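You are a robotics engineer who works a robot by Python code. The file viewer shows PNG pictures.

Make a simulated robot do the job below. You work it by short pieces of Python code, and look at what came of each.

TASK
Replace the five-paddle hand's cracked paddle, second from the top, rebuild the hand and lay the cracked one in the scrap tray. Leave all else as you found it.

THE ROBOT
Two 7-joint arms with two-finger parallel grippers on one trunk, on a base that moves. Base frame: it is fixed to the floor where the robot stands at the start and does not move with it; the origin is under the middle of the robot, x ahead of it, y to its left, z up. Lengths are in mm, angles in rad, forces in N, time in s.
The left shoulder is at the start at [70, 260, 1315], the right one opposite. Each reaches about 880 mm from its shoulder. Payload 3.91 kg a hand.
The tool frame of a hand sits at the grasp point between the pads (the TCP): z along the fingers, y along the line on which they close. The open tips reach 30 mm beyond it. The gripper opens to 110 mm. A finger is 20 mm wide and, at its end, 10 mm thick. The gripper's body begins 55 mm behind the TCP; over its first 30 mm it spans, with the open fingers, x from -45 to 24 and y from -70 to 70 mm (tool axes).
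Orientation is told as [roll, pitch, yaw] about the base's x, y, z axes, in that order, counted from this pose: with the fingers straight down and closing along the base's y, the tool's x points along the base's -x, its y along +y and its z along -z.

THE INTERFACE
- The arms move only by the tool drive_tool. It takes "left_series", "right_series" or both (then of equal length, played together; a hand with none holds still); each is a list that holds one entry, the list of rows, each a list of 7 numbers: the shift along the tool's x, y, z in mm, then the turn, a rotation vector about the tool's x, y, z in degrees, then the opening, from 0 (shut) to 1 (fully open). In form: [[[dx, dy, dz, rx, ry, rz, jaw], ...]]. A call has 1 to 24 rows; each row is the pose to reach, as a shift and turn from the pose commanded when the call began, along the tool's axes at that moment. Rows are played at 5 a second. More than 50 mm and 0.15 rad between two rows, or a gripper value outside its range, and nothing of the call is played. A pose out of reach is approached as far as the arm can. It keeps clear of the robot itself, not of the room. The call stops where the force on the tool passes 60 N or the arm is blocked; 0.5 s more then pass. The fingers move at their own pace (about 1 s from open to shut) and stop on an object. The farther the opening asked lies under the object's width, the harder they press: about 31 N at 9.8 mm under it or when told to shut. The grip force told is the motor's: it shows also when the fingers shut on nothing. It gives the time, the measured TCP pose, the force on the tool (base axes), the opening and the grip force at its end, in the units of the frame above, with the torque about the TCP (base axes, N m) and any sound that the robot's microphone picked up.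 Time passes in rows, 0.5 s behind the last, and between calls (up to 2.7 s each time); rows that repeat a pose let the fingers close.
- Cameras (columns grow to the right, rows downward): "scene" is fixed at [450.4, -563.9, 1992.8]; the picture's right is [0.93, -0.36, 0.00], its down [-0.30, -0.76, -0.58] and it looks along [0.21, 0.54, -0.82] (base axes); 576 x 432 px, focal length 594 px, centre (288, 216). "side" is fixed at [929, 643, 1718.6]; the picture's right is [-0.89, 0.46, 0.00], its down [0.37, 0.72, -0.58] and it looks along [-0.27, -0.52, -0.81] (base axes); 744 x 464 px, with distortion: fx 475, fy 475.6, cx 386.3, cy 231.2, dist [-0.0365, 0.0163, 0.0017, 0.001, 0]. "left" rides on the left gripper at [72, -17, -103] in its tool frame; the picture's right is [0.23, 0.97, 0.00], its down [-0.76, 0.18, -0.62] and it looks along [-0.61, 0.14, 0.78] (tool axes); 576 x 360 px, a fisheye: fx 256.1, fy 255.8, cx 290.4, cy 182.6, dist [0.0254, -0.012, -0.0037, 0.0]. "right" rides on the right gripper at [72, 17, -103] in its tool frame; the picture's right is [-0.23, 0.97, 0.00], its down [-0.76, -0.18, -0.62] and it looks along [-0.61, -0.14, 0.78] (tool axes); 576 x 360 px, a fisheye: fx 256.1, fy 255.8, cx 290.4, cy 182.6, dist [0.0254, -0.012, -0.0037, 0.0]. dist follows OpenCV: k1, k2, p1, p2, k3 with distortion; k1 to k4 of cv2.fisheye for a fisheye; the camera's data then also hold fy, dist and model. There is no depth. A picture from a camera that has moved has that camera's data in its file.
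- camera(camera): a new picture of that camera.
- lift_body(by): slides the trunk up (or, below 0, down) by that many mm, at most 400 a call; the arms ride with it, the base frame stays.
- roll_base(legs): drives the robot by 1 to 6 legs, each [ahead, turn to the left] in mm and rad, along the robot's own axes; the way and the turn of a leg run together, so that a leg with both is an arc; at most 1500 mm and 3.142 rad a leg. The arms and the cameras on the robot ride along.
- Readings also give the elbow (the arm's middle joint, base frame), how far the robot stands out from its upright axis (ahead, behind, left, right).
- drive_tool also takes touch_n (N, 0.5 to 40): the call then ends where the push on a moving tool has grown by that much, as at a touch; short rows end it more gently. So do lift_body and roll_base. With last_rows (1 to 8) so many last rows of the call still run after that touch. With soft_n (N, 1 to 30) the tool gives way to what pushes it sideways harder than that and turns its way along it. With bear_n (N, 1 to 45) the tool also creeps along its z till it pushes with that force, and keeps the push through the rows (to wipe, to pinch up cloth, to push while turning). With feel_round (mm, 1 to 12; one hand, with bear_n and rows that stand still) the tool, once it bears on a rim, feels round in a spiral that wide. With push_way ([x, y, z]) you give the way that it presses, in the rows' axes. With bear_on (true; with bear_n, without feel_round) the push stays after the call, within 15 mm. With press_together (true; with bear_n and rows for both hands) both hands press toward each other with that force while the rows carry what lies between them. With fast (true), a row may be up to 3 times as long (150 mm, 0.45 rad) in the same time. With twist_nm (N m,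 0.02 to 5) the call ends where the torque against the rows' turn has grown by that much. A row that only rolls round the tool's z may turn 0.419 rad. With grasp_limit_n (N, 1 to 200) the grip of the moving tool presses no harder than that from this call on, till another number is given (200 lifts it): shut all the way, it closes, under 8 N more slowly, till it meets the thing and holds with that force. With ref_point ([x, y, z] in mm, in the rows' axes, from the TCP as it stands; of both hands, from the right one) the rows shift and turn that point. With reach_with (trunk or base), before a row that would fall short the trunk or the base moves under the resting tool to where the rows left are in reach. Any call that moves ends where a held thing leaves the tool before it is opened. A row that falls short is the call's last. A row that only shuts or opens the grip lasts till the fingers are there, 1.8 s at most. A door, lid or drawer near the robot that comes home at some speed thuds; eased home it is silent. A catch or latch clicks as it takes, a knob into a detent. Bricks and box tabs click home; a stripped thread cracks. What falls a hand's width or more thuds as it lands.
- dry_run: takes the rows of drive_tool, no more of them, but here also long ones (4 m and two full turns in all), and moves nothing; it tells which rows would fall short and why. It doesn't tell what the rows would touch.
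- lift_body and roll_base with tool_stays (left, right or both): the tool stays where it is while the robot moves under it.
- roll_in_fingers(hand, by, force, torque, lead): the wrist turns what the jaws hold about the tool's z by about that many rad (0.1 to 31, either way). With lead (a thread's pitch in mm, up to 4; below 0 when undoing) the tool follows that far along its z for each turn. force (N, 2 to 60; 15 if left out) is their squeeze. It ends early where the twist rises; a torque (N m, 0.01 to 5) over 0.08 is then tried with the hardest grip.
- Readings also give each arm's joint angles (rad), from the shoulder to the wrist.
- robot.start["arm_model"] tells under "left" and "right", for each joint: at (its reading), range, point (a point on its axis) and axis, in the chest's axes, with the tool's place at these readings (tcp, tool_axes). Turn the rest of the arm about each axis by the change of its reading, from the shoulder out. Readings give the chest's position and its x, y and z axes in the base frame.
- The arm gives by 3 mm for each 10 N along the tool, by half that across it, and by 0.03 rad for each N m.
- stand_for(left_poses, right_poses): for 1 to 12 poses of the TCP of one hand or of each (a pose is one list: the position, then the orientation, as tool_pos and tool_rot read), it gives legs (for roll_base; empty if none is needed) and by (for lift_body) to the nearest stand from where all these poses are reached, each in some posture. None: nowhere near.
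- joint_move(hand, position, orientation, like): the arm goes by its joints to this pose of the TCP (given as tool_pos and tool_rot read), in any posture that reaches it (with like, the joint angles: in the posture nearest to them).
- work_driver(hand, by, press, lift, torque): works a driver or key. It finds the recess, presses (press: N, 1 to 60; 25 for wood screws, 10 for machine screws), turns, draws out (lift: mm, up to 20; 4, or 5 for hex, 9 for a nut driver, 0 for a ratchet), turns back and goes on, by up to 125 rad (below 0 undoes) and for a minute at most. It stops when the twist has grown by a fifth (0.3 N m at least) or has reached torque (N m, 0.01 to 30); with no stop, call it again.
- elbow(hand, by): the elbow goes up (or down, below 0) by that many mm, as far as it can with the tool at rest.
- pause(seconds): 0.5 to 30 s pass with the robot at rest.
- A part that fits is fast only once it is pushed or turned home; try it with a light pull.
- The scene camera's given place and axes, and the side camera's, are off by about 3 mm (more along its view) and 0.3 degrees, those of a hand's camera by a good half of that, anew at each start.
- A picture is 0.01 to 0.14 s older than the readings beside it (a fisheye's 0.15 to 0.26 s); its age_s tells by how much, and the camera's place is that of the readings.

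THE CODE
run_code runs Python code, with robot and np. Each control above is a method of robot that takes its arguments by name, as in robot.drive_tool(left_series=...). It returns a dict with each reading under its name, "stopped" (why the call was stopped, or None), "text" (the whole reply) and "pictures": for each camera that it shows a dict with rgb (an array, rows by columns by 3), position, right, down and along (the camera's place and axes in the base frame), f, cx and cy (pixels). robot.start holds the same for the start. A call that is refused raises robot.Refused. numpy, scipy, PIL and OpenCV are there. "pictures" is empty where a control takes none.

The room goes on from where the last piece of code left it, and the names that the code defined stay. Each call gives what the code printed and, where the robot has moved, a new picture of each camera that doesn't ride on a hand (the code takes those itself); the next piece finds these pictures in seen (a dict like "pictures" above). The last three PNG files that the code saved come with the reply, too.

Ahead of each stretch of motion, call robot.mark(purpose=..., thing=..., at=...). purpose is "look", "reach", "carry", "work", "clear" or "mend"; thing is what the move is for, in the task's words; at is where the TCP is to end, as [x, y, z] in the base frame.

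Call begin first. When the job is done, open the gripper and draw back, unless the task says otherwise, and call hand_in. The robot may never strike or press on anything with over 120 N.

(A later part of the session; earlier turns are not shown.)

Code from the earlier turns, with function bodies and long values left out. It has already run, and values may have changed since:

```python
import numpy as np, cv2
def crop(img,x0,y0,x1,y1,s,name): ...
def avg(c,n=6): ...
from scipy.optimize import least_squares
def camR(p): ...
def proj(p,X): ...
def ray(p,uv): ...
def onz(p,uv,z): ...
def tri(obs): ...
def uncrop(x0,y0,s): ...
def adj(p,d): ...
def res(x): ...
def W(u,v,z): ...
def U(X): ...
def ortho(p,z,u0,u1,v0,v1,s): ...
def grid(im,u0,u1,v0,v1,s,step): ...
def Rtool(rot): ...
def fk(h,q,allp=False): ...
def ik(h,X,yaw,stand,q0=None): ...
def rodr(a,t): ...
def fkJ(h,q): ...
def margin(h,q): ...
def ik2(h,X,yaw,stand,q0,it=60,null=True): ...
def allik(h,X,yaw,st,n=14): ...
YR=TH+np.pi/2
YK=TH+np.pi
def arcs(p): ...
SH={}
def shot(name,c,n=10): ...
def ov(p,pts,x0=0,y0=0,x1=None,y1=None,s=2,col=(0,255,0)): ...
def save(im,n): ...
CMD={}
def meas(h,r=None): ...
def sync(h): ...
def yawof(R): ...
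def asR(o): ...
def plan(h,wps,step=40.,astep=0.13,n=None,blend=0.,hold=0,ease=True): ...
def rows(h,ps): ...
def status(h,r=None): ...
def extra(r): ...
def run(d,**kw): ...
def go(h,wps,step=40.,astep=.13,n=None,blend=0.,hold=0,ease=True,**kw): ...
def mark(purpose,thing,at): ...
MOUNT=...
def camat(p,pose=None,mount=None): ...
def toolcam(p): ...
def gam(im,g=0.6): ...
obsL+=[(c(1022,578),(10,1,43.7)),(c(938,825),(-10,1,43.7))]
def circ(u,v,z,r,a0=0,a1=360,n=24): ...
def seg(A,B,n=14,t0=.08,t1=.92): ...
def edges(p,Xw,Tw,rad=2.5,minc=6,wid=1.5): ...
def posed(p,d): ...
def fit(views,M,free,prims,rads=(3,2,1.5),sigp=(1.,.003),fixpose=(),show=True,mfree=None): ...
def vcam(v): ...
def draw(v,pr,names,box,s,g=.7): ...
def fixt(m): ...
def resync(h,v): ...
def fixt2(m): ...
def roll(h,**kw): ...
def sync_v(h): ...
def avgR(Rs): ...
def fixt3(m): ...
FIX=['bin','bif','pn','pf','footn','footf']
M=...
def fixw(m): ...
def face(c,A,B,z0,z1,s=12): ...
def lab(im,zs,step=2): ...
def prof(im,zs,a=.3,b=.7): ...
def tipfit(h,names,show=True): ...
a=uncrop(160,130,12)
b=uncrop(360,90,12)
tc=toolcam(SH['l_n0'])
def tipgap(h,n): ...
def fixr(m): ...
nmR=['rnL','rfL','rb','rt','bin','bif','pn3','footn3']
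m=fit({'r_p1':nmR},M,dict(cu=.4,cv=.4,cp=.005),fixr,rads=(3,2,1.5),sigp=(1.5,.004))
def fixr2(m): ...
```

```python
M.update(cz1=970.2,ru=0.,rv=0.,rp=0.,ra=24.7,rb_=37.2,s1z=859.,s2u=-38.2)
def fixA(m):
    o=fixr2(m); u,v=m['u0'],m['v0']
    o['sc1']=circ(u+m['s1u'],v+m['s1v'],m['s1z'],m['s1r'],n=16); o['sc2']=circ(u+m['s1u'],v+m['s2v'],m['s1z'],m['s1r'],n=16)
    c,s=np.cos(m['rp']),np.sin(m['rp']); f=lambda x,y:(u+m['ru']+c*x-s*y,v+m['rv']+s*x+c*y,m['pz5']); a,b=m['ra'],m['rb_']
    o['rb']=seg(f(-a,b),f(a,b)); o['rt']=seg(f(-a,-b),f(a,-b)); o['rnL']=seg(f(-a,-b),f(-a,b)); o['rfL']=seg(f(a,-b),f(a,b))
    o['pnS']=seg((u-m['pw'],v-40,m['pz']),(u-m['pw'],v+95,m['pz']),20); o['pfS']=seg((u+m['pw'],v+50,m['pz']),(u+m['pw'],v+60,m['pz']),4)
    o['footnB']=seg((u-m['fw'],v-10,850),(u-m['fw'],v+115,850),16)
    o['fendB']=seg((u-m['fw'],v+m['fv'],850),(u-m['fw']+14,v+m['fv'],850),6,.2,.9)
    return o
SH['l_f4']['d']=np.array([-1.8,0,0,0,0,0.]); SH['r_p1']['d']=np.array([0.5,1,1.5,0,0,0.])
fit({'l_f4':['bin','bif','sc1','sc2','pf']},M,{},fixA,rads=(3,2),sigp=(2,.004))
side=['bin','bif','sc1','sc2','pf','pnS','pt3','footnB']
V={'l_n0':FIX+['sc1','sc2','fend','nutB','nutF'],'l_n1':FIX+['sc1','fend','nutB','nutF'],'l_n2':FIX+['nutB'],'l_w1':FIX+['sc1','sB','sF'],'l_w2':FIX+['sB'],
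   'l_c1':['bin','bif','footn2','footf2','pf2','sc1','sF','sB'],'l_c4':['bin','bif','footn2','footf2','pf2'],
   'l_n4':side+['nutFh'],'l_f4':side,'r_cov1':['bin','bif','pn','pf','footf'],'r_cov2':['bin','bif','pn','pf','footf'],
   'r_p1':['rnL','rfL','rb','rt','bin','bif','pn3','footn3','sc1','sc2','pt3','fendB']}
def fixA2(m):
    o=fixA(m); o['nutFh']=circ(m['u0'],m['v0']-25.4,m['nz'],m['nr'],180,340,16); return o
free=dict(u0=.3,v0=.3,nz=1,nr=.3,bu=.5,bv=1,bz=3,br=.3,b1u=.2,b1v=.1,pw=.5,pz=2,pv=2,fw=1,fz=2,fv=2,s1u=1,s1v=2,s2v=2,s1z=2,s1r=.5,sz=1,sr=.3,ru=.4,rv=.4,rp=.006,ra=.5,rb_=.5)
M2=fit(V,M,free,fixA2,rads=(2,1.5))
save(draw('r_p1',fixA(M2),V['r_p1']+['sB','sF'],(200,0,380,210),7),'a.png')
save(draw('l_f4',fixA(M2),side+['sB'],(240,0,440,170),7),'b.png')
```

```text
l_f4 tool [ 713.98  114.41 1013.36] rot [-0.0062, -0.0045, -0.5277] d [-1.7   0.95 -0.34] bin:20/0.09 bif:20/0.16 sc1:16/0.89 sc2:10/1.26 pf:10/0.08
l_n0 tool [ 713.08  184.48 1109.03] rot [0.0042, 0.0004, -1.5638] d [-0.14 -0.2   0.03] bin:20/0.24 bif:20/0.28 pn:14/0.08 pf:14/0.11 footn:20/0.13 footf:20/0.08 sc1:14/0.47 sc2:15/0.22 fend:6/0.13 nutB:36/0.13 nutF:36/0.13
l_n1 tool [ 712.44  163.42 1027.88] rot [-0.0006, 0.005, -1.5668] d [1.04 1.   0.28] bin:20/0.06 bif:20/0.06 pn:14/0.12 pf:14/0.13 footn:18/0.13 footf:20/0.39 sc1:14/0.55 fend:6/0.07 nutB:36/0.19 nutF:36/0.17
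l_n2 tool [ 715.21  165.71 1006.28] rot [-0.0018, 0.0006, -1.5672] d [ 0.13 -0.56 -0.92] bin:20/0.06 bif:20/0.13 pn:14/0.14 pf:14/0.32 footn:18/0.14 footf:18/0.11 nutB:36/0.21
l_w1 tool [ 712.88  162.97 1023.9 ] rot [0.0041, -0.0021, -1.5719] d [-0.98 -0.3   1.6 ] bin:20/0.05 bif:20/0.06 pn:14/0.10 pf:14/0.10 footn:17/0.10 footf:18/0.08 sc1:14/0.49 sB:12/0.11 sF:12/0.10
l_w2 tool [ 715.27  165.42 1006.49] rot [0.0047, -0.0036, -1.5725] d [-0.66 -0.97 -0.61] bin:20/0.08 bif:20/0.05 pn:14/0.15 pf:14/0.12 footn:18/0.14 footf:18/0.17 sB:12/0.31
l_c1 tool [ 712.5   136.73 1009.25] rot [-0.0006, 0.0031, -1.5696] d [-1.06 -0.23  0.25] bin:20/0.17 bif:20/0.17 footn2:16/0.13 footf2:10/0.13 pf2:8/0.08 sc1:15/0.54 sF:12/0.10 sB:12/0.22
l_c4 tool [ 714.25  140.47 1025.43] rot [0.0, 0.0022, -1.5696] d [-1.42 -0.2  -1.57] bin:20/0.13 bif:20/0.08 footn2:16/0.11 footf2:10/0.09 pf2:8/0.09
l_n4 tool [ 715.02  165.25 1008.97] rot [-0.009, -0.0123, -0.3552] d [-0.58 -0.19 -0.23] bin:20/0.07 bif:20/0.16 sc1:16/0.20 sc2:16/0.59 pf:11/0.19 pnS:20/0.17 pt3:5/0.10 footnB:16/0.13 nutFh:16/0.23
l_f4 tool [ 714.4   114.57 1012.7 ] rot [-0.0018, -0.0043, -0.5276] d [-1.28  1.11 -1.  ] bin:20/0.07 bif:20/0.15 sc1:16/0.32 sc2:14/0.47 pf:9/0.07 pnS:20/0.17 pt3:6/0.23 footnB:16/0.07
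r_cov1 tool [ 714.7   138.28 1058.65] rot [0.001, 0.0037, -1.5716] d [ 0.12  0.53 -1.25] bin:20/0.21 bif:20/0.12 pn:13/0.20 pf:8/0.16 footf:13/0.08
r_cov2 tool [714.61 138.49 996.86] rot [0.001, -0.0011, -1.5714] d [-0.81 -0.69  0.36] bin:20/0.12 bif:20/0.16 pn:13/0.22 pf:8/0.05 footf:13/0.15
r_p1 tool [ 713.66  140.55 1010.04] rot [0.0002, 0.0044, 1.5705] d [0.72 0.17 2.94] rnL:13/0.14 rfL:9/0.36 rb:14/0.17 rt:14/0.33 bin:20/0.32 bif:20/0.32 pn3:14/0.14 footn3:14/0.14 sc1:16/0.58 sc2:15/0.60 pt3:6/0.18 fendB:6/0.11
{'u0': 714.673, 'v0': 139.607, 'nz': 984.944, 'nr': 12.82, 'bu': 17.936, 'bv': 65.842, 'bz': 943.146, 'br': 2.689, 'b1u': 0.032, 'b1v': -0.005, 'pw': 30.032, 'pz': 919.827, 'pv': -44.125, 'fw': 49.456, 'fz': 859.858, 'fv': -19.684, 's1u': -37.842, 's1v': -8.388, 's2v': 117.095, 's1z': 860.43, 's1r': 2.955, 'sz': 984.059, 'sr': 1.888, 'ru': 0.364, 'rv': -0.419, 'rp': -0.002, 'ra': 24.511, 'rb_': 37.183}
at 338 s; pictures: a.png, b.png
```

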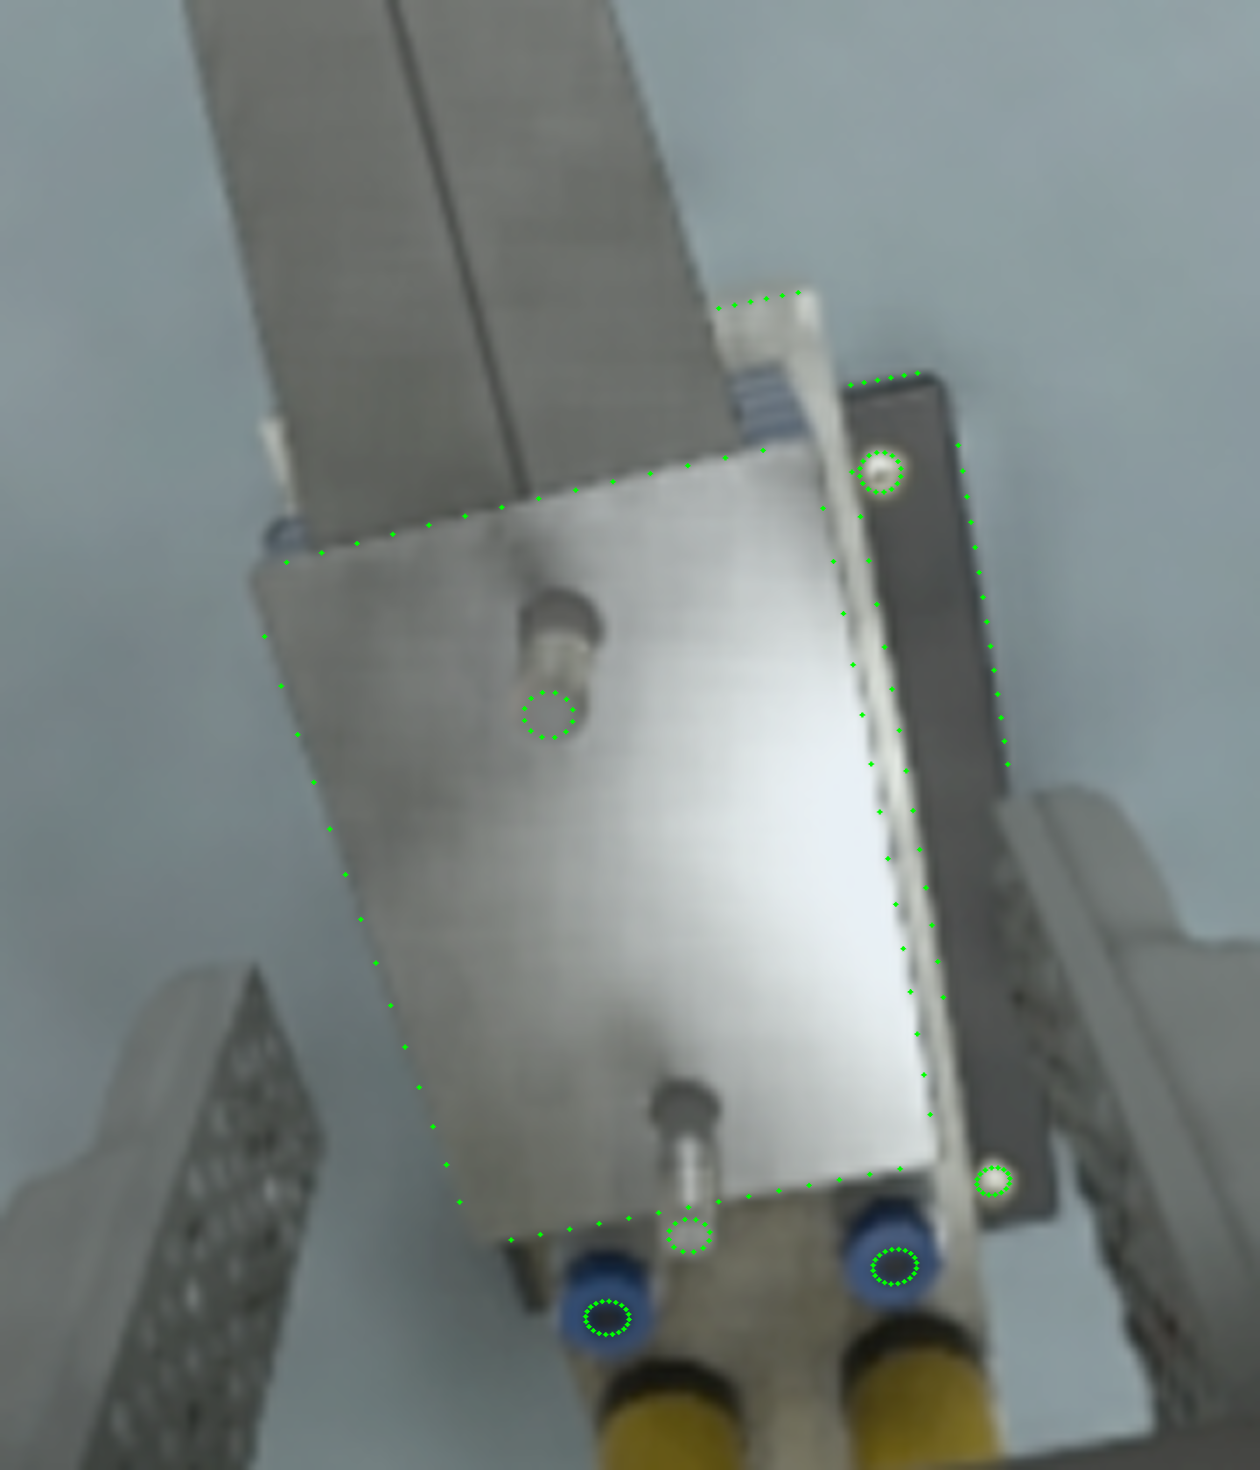

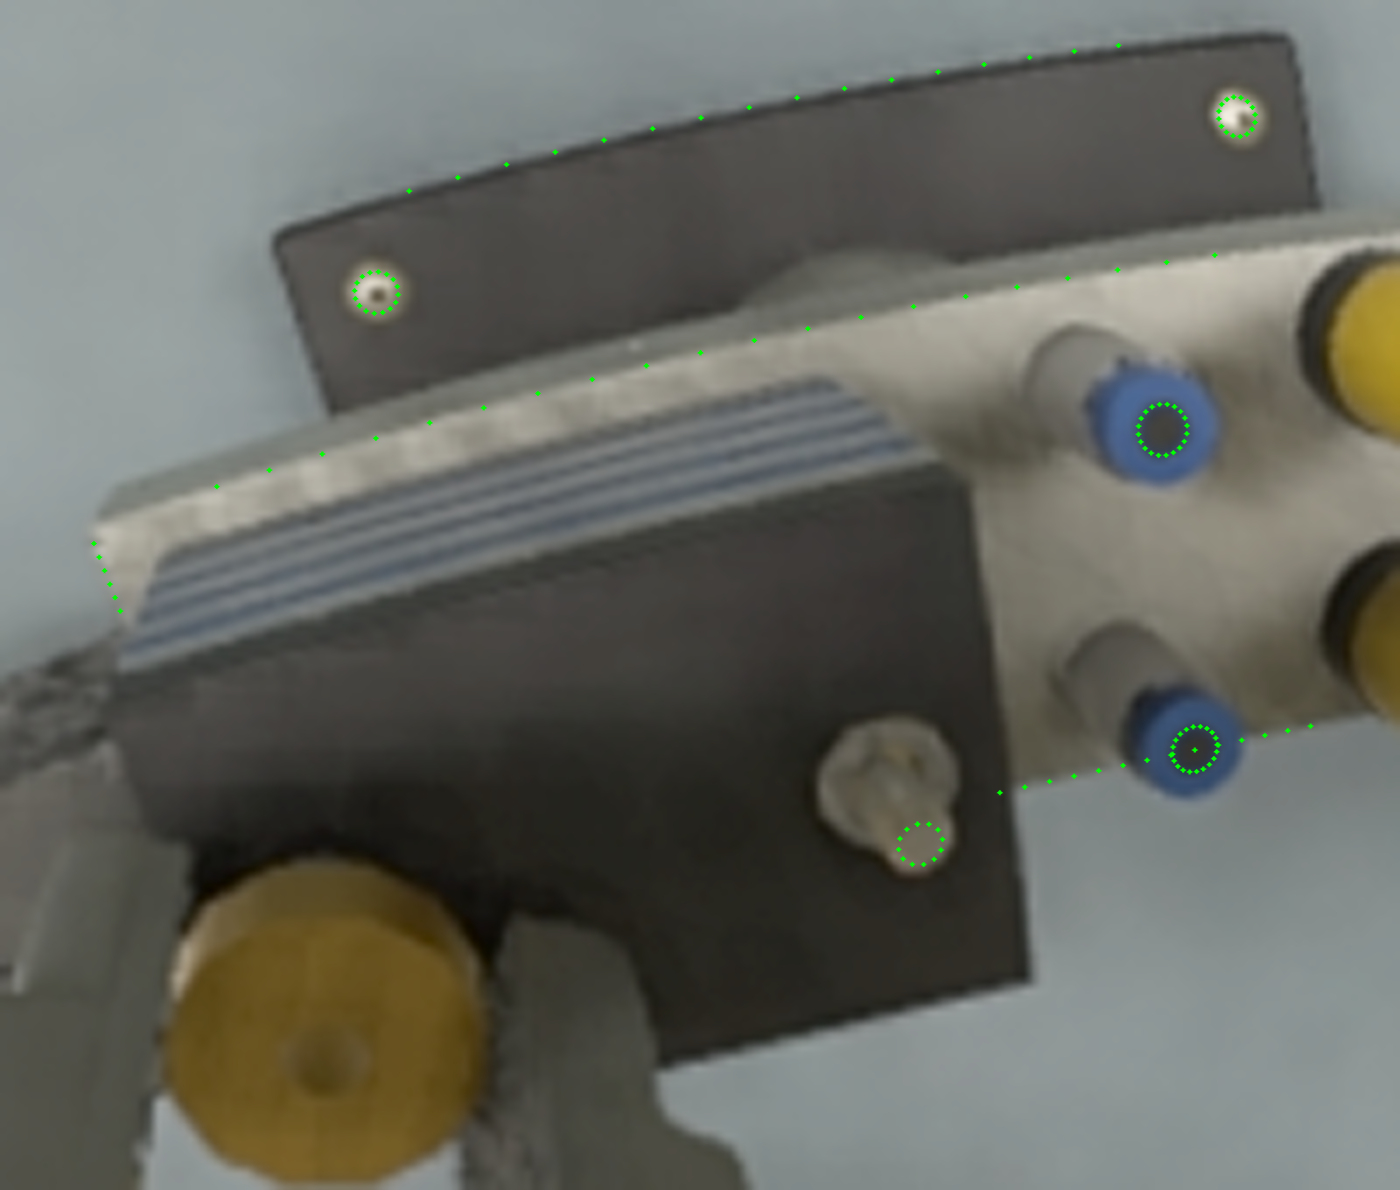

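```python
M=dict(M2); C=np.array([M['u0'],M['v0']]); NB=C+[0,25.4]; NF=C-[0,25.4]
def campose(n):
    p=SH[n]; T,R=meas(p['cam'],p['read']); return U(p['position']-R@MOUNT[p['cam']][0])
print([ (n,campose(n)) for n in ['r_p1','r_cov1','r_cov2','r_cov3']])
resync('right','r_p1')
r=go('right',[(W(C[0]+.1,C[1]-10,991.0),YR,.51)],step=5)
p=shot('r_p2','right',16); sdp=shot('sd8','side',4)
nmR=['rb','rt','rn','rf','bin','bif','footn3','sc1','pt3','fendB']
def fixA(m,old=fixA):
    o=old(m); u,v=m['u0'],m['v0']
    c,s=np.cos(m['rp']),np.sin(m['rp']); f=lambda x,y:(u+m['ru']+c*x-s*y,v+m['rv']+s*x+c*y,m['pz5']); a,b=m['ra'],m['rb_']
    o['rn']=seg(f(-a,-b),f(-a,-20),6); o['rf']=seg(f(a,-b),f(a,-12),8); o['rf2']=seg(f(a,10),f(a,b),8)
    return o
fit({'r_p2':nmR},M,{},fixA,rads=(4,3,1.5),sigp=(1.5,.004)); print(campose('r_p2'))
save(draw('r_p2',fixA(M),nmR+['sB','sF','sc2'],(190,0,390,220),6),'a.png')
crop(gam(sdp['rgb']),385,255,465,325,14,'b.png')
```

```text
[('r_p1', array([ 713.49,  140.21, 1007.83])), ('r_cov1', array([ 716.56,  140.9 , 1059.05])), ('r_cov2', array([715.7 , 139.46, 997.7 ])), ('r_cov3', array([ 715.55,  141.03, 1089.6 ]))]
right t 339.5 uvz [716.01 129.4  988.5 ] rot [0.001, 0.004, 1.571] cmd [714.77 129.61 991.  ] F [-0.2  -0.88  0.4 ] T [ 0.01 -0.03  0.02] w 56.4 g 0.0 q [ 1.62 -0.09 -1.94  1.57 -1.2   0.04  1.84] stop: None
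   > right joints allow a turn about the tool's z of: [1.222, -5.061]
r_p2 tool [715.6 129.8 989. ] rot [0.002, 0.0079, 1.5726] d [-0.42  0.4   0.5 ] rb:10/0.25 rt:13/0.18 rn:6/0.95 rf:8/0.23 bin:20/0.27 bif:20/0.30 footn3:12/0.33 sc1:14/0.42 pt3:5/0.13 fendB:6/0.09
[716.88 128.79 988.1 ]
at 340 s; pictures: scene, side, a.png, b.png
```

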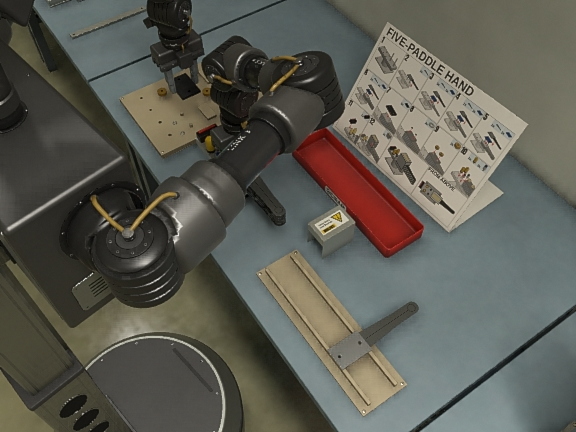

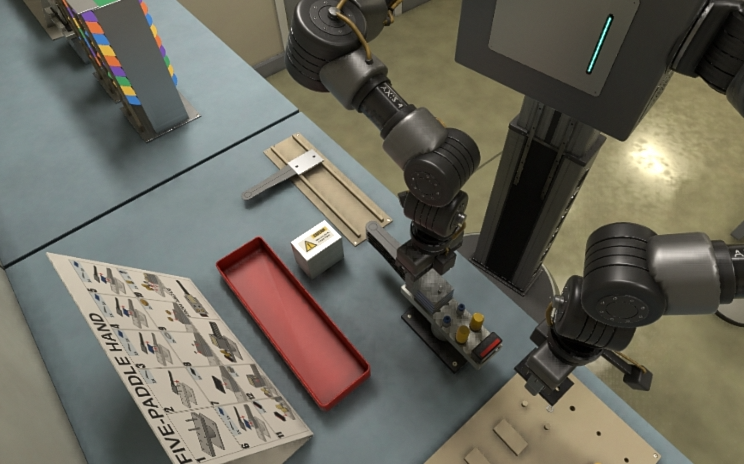

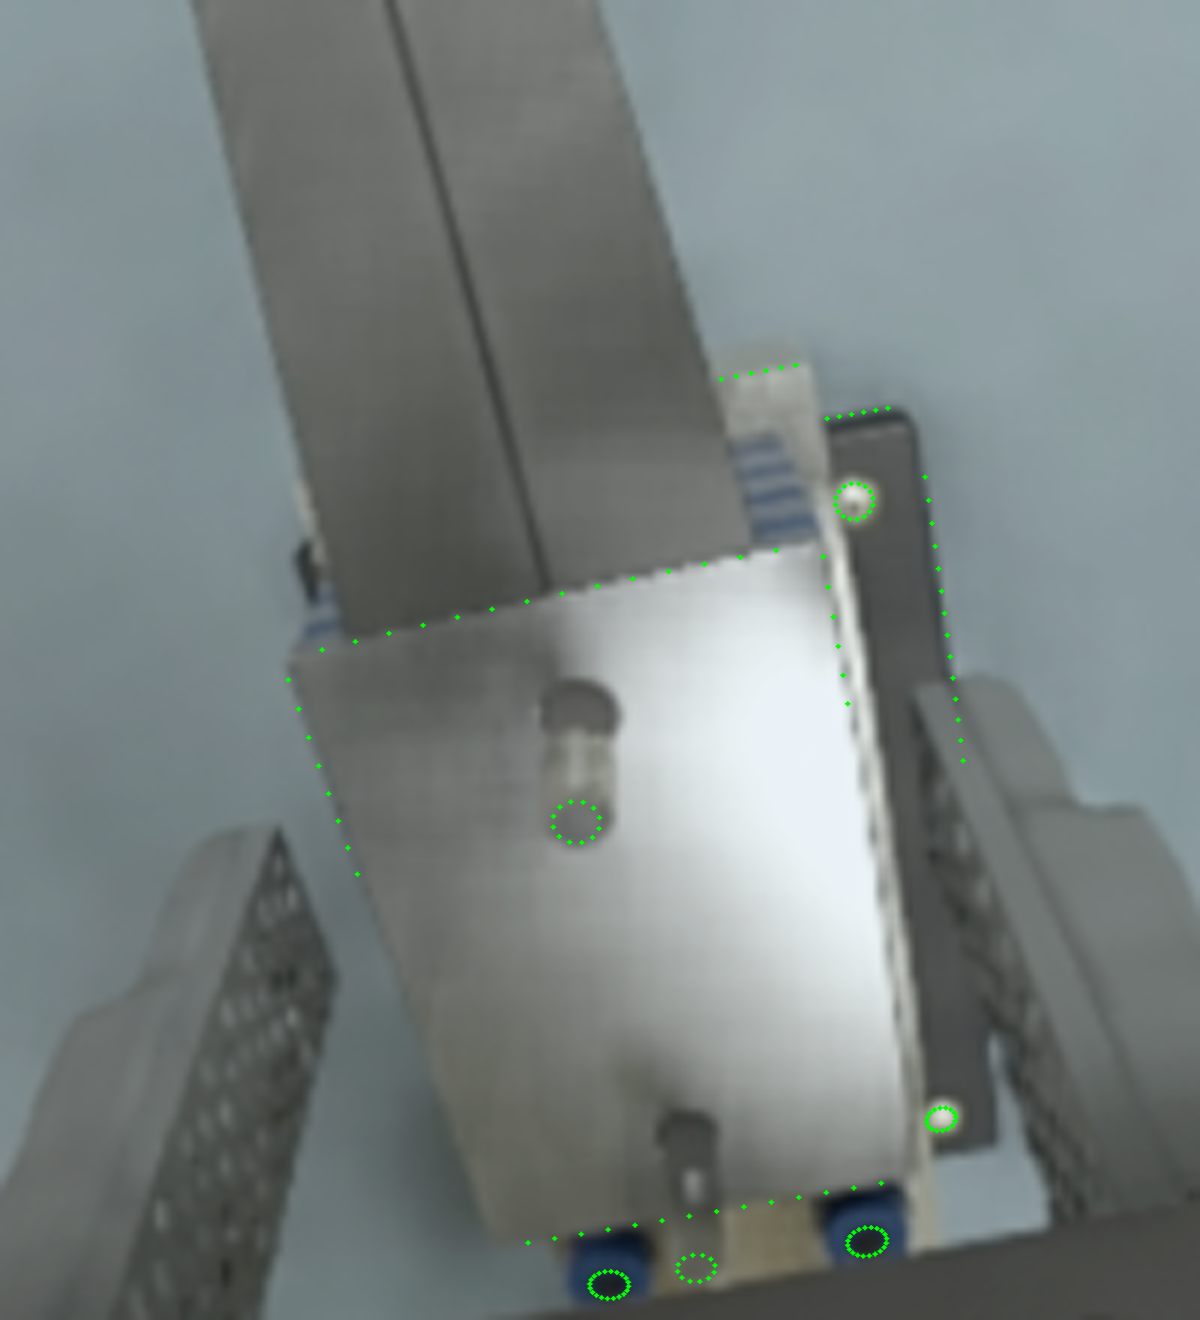

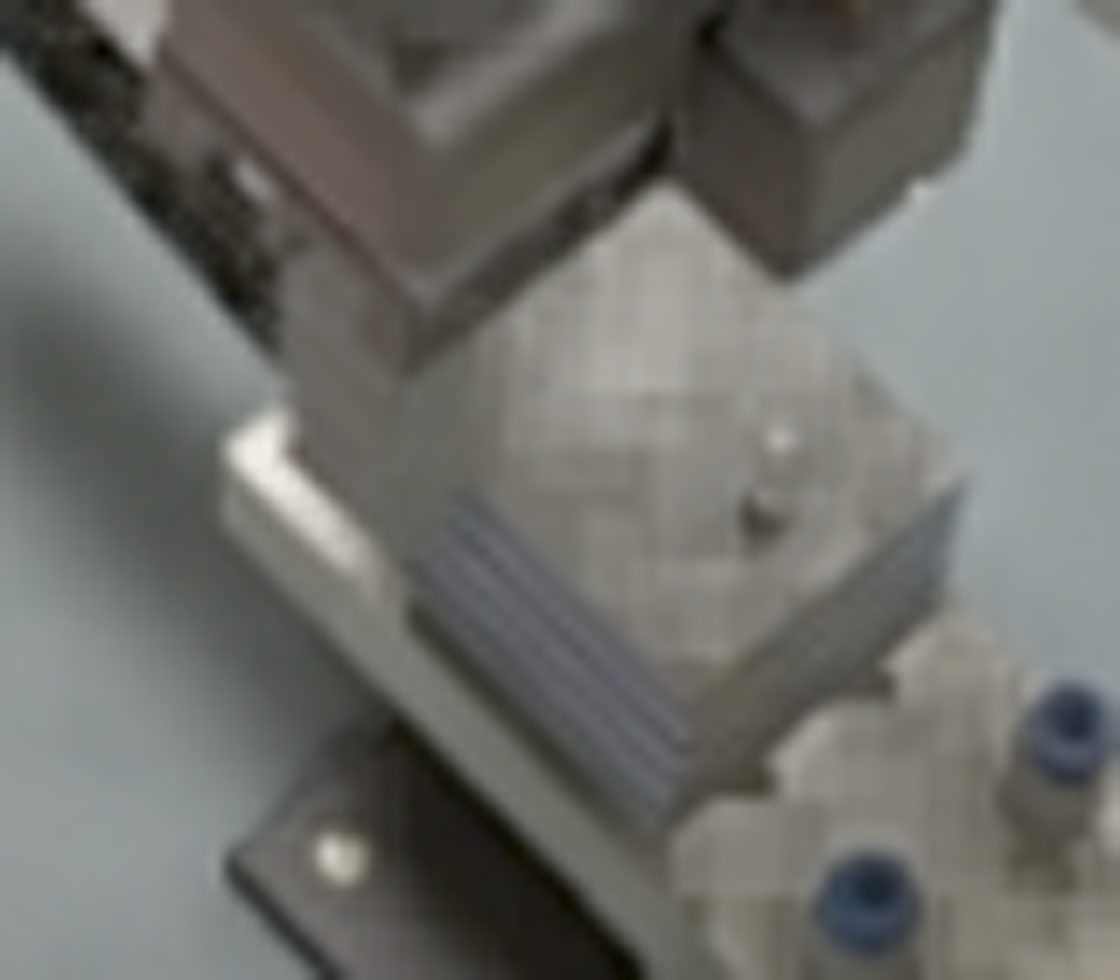

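```python
CMD['right']=(SH['r_p2']['pose'][0].copy(),meas('right')[1])
tg=W(C[0]+.2,C[1]-10,990.1)
r=run({'right':[(tg,asR(YR),.49),(tg,asR(YR),.37),(tg,asR(YR),.37)]})
p=shot('r_p3','right',16); sdp=shot('sd9','side',4)
nmR=['rb','rt','rf','bin','bif','footn3','sc1','pt3','fendB']
fit({'r_p3':nmR},M,{},fixA,rads=(3,2,1.5),sigp=(1.5,.004)); print(campose('r_p3'))
save(draw('r_p3',fixA(M),nmR+['sB','sF','sc2'],(190,0,390,220),6),'a.png')
```

```text
right t 340.4 uvz [714.84 128.34 989.8 ] rot [-0.003, -0.002, 1.571] cmd [714.87 129.61 990.1 ] F [ 0.27 -0.17  0.4 ] T [-0.01  0.02 -0.03] w 49.6 g 27.8 q [ 1.62 -0.09 -1.94  1.59 -1.19  0.04  1.84] stop: None
   > left_mean force: [0.06, 0.57, -0.38]
   > right_mean force: [0.51, 0.07, -0.33]
   > right joints allow a turn about the tool's z of: [1.222, -5.061]
r_p3 tool [714.89 129.72 989.47] rot [0.0018, 0.002, 1.5748] d [ 0.05  1.38 -0.33] rb:9/0.43 rt:13/0.41 rf:8/0.66 bin:19/0.31 bif:20/0.31 footn3:11/0.16 sc1:15/0.42 pt3:5/0.12 fendB:6/0.06
[714.89 129.67 988.59]
at 340 s; pictures: scene, side, a.png
```

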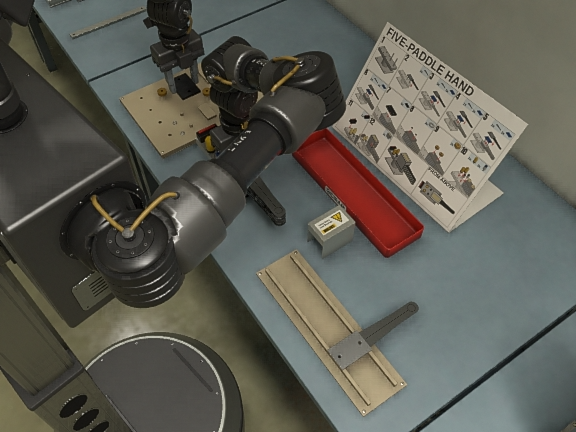

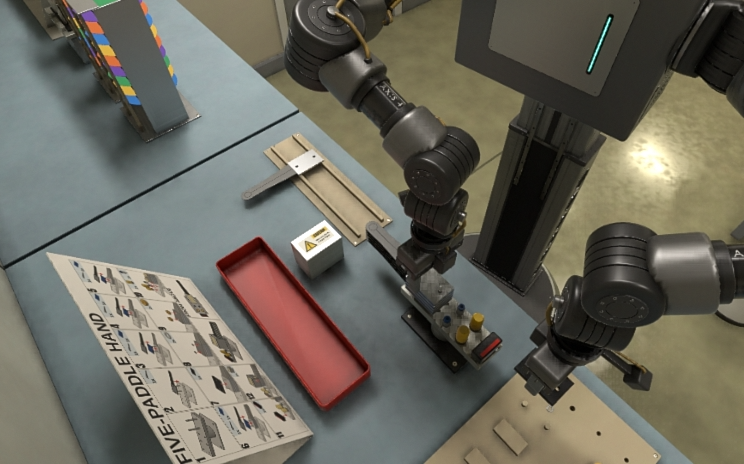

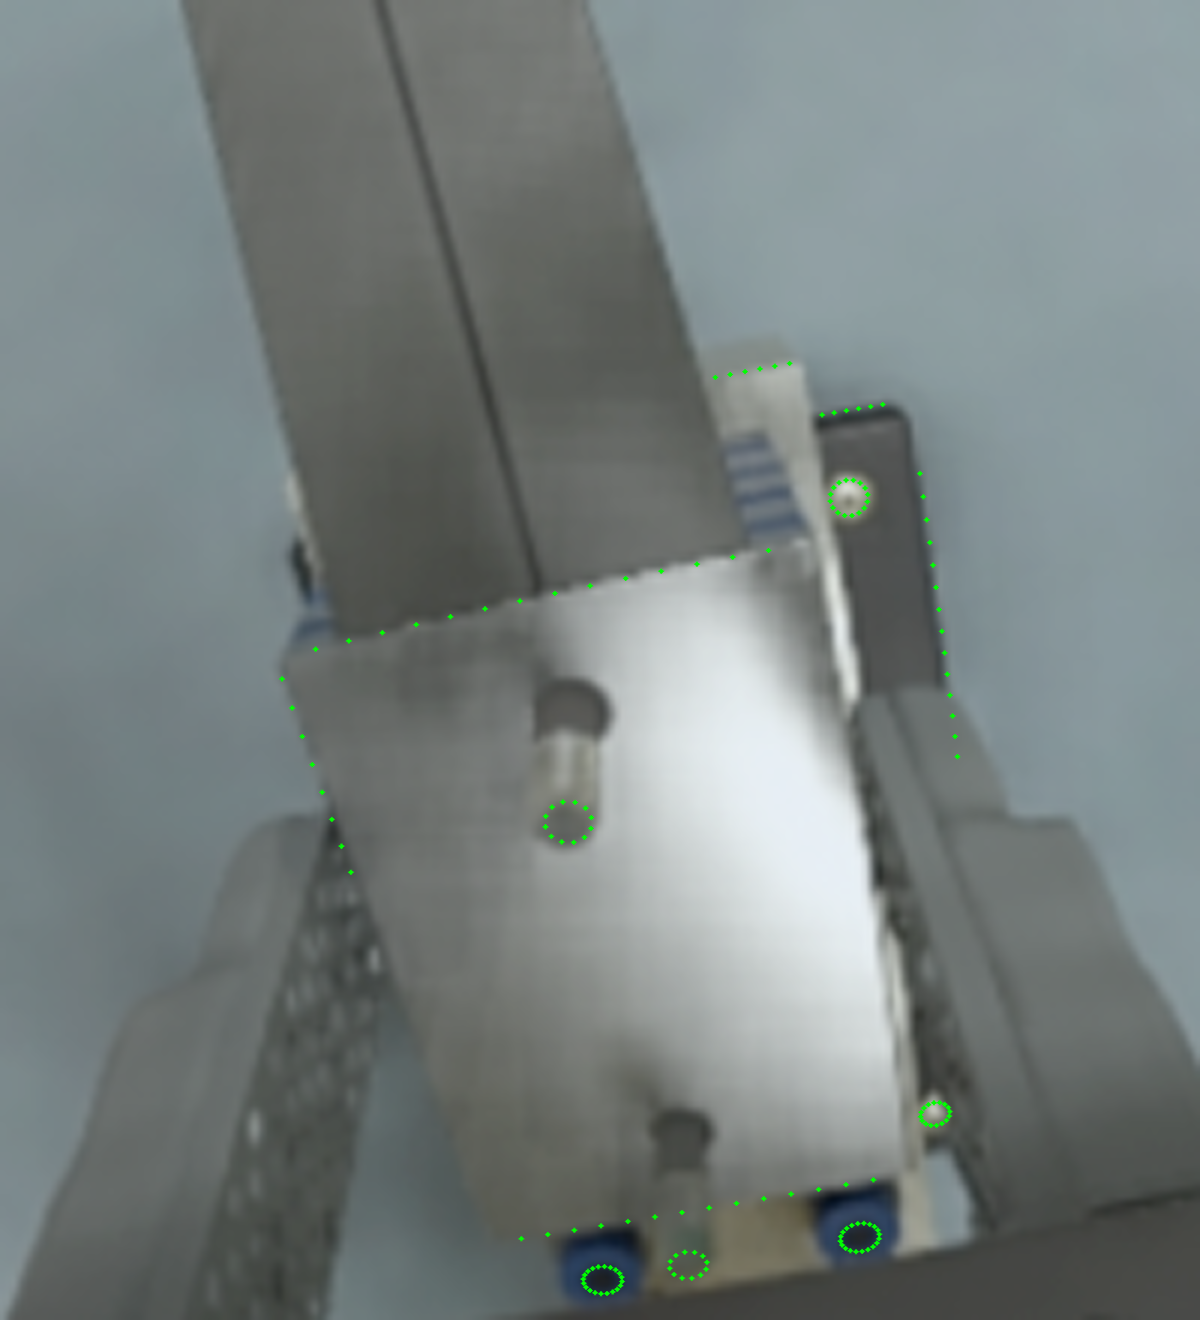

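```python
resync('right','r_p3'); T,Rc=CMD['right']
RK=lambda v,z:W(674.2+10,v,z)
mark('carry','top paddle',RK(-190,900))
r=run({'right':[(T+[0,0,z],Rc,.37) for z in [1,3,6,10,14,18,22,26,30]]},touch_n=10)
p=shot('r_p4','right',16); sdp=shot('sd10','side',4); scp=shot('sc10','scene',4)
save(draw('r_p4',fixA(M),['footn3','sc1','pt3','fendB','sB','sF','sc2','pn3'],(190,0,390,220),6),'a.png')
crop(gam(sdp['rgb']),385,245,465,325,13,'b.png')
save(ov(p,[],0,0,576,260,2.6),'c.png')
```

```text
right t 342.6 uvz [ 713.78  128.18 1020.8 ] rot [-0.004, -0.003, 1.571] cmd [ 714.89  129.72 1019.47] F [-0.69  0.57 -1.9 ] T [0.04 0.03 0.02] w 49.6 g 29.1 q [ 1.67 -0.07 -1.9   1.63 -1.23  0.07  1.87] stop: None
   > right joints allow a turn about the tool's z of: [1.222, -5.061]
at 343 s; pictures: scene, side, a.png, b.png, c.png
```

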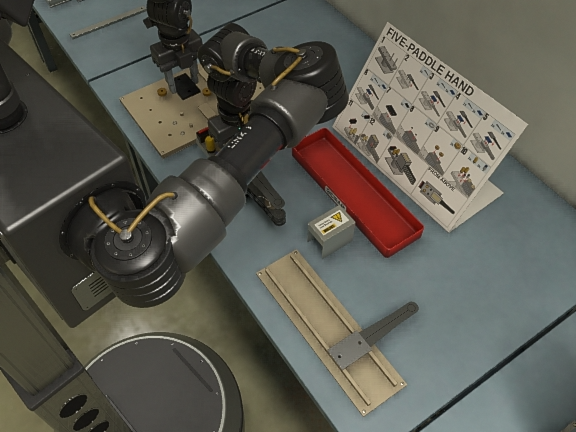

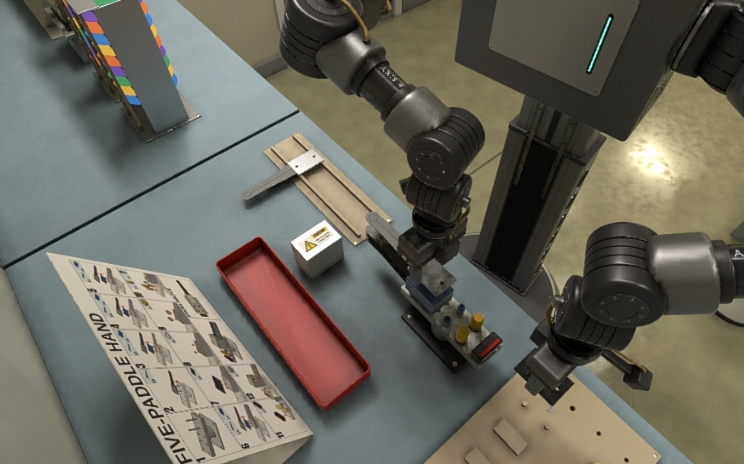

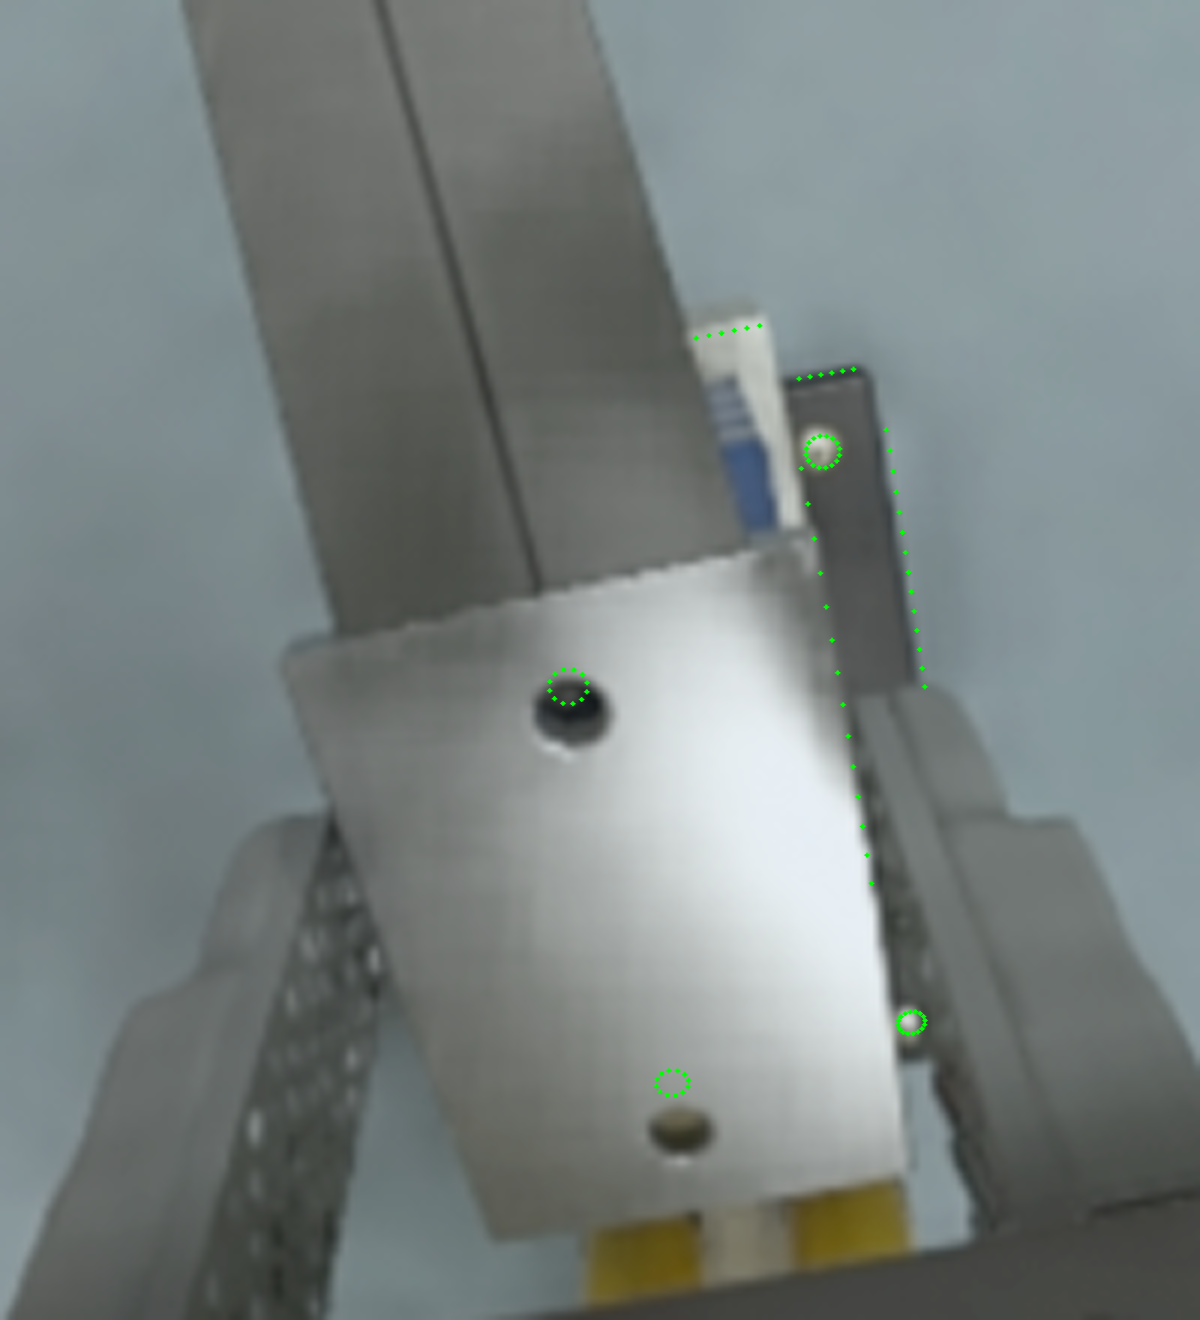

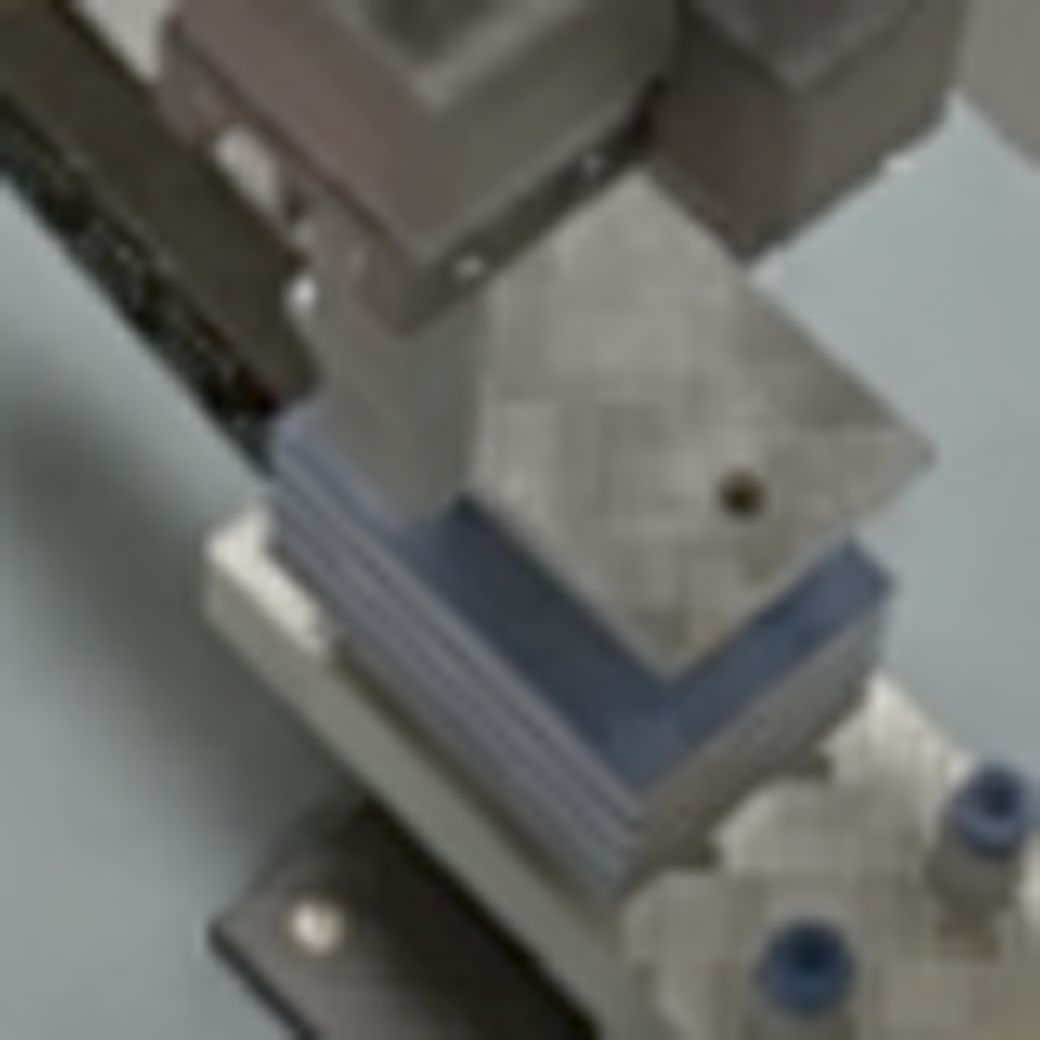

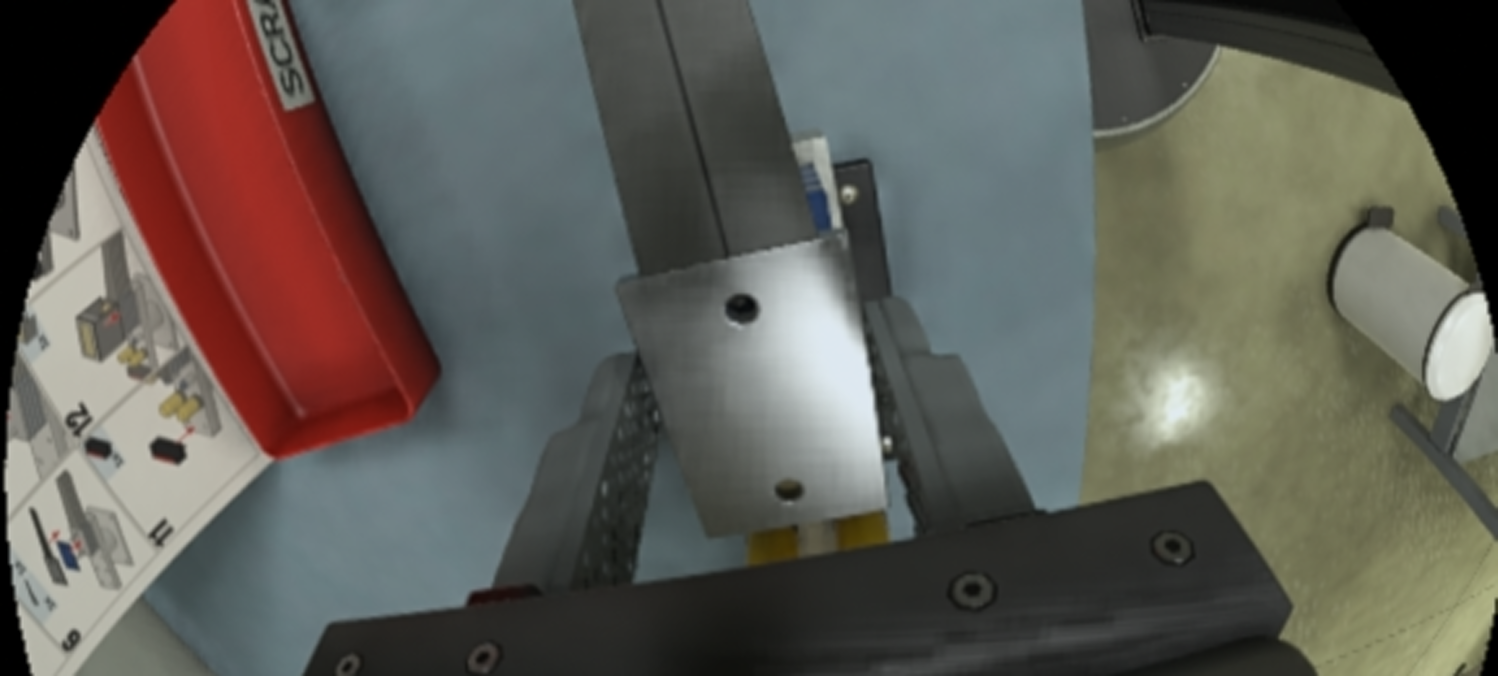

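```python
r=go('right',[(W(714,122,1036),YR,.37,15),(W(700,-60,1030),YR+.9,.37),(RK(-185,990),YK,.37),(RK(-190,945),YK,.37,30),(RK(-190,912),YK,.37,18)],blend=.8,astep=.11)
p=shot('r_p5','right',12); sdp=shot('sd11','side',4)
RKM=dict(ru1=640.6,ru2=706.5,rw=3.,rz=868.)
def rack(m):
    o={}
    for k,u in [('1',m['ru1']),('2',m['ru2'])]:
        for s,sg in [('a',-1),('b',1)]: o['rail'+k+s]=seg((u+sg*m['rw'],-435,m['rz']),(u+sg*m['rw'],-85,m['rz']),40)
    o['nph1']=circ(648.6,-334.5,874.5,3.5); o['nph2']=circ(699.5,-334.5,874.5,3.5)
    return o
save(draw('r_p5',rack(RKM),list(rack(RKM)),(0,0,576,260),2.6),'a.png')
crop(gam(sdp['rgb']),350,205,480,325,9,'b.png')
```

```text
right t 347.1 uvz [ 682.77 -192.68  912.6 ] rot [-0.006, -0.002, -3.146] cmd [ 684.2 -190.   912. ] F [ 0.21  0.46 -1.8 ] T [0.02 0.08 0.02] w 49.6 g 28.6 q [ 1.49  0.74 -2.15  2.14 -1.04 -0.38 -0.09] stop: None
   > right joints allow a turn about the tool's z of: [2.967, -2.967]
at 347 s; pictures: scene, side, a.png, b.png
```

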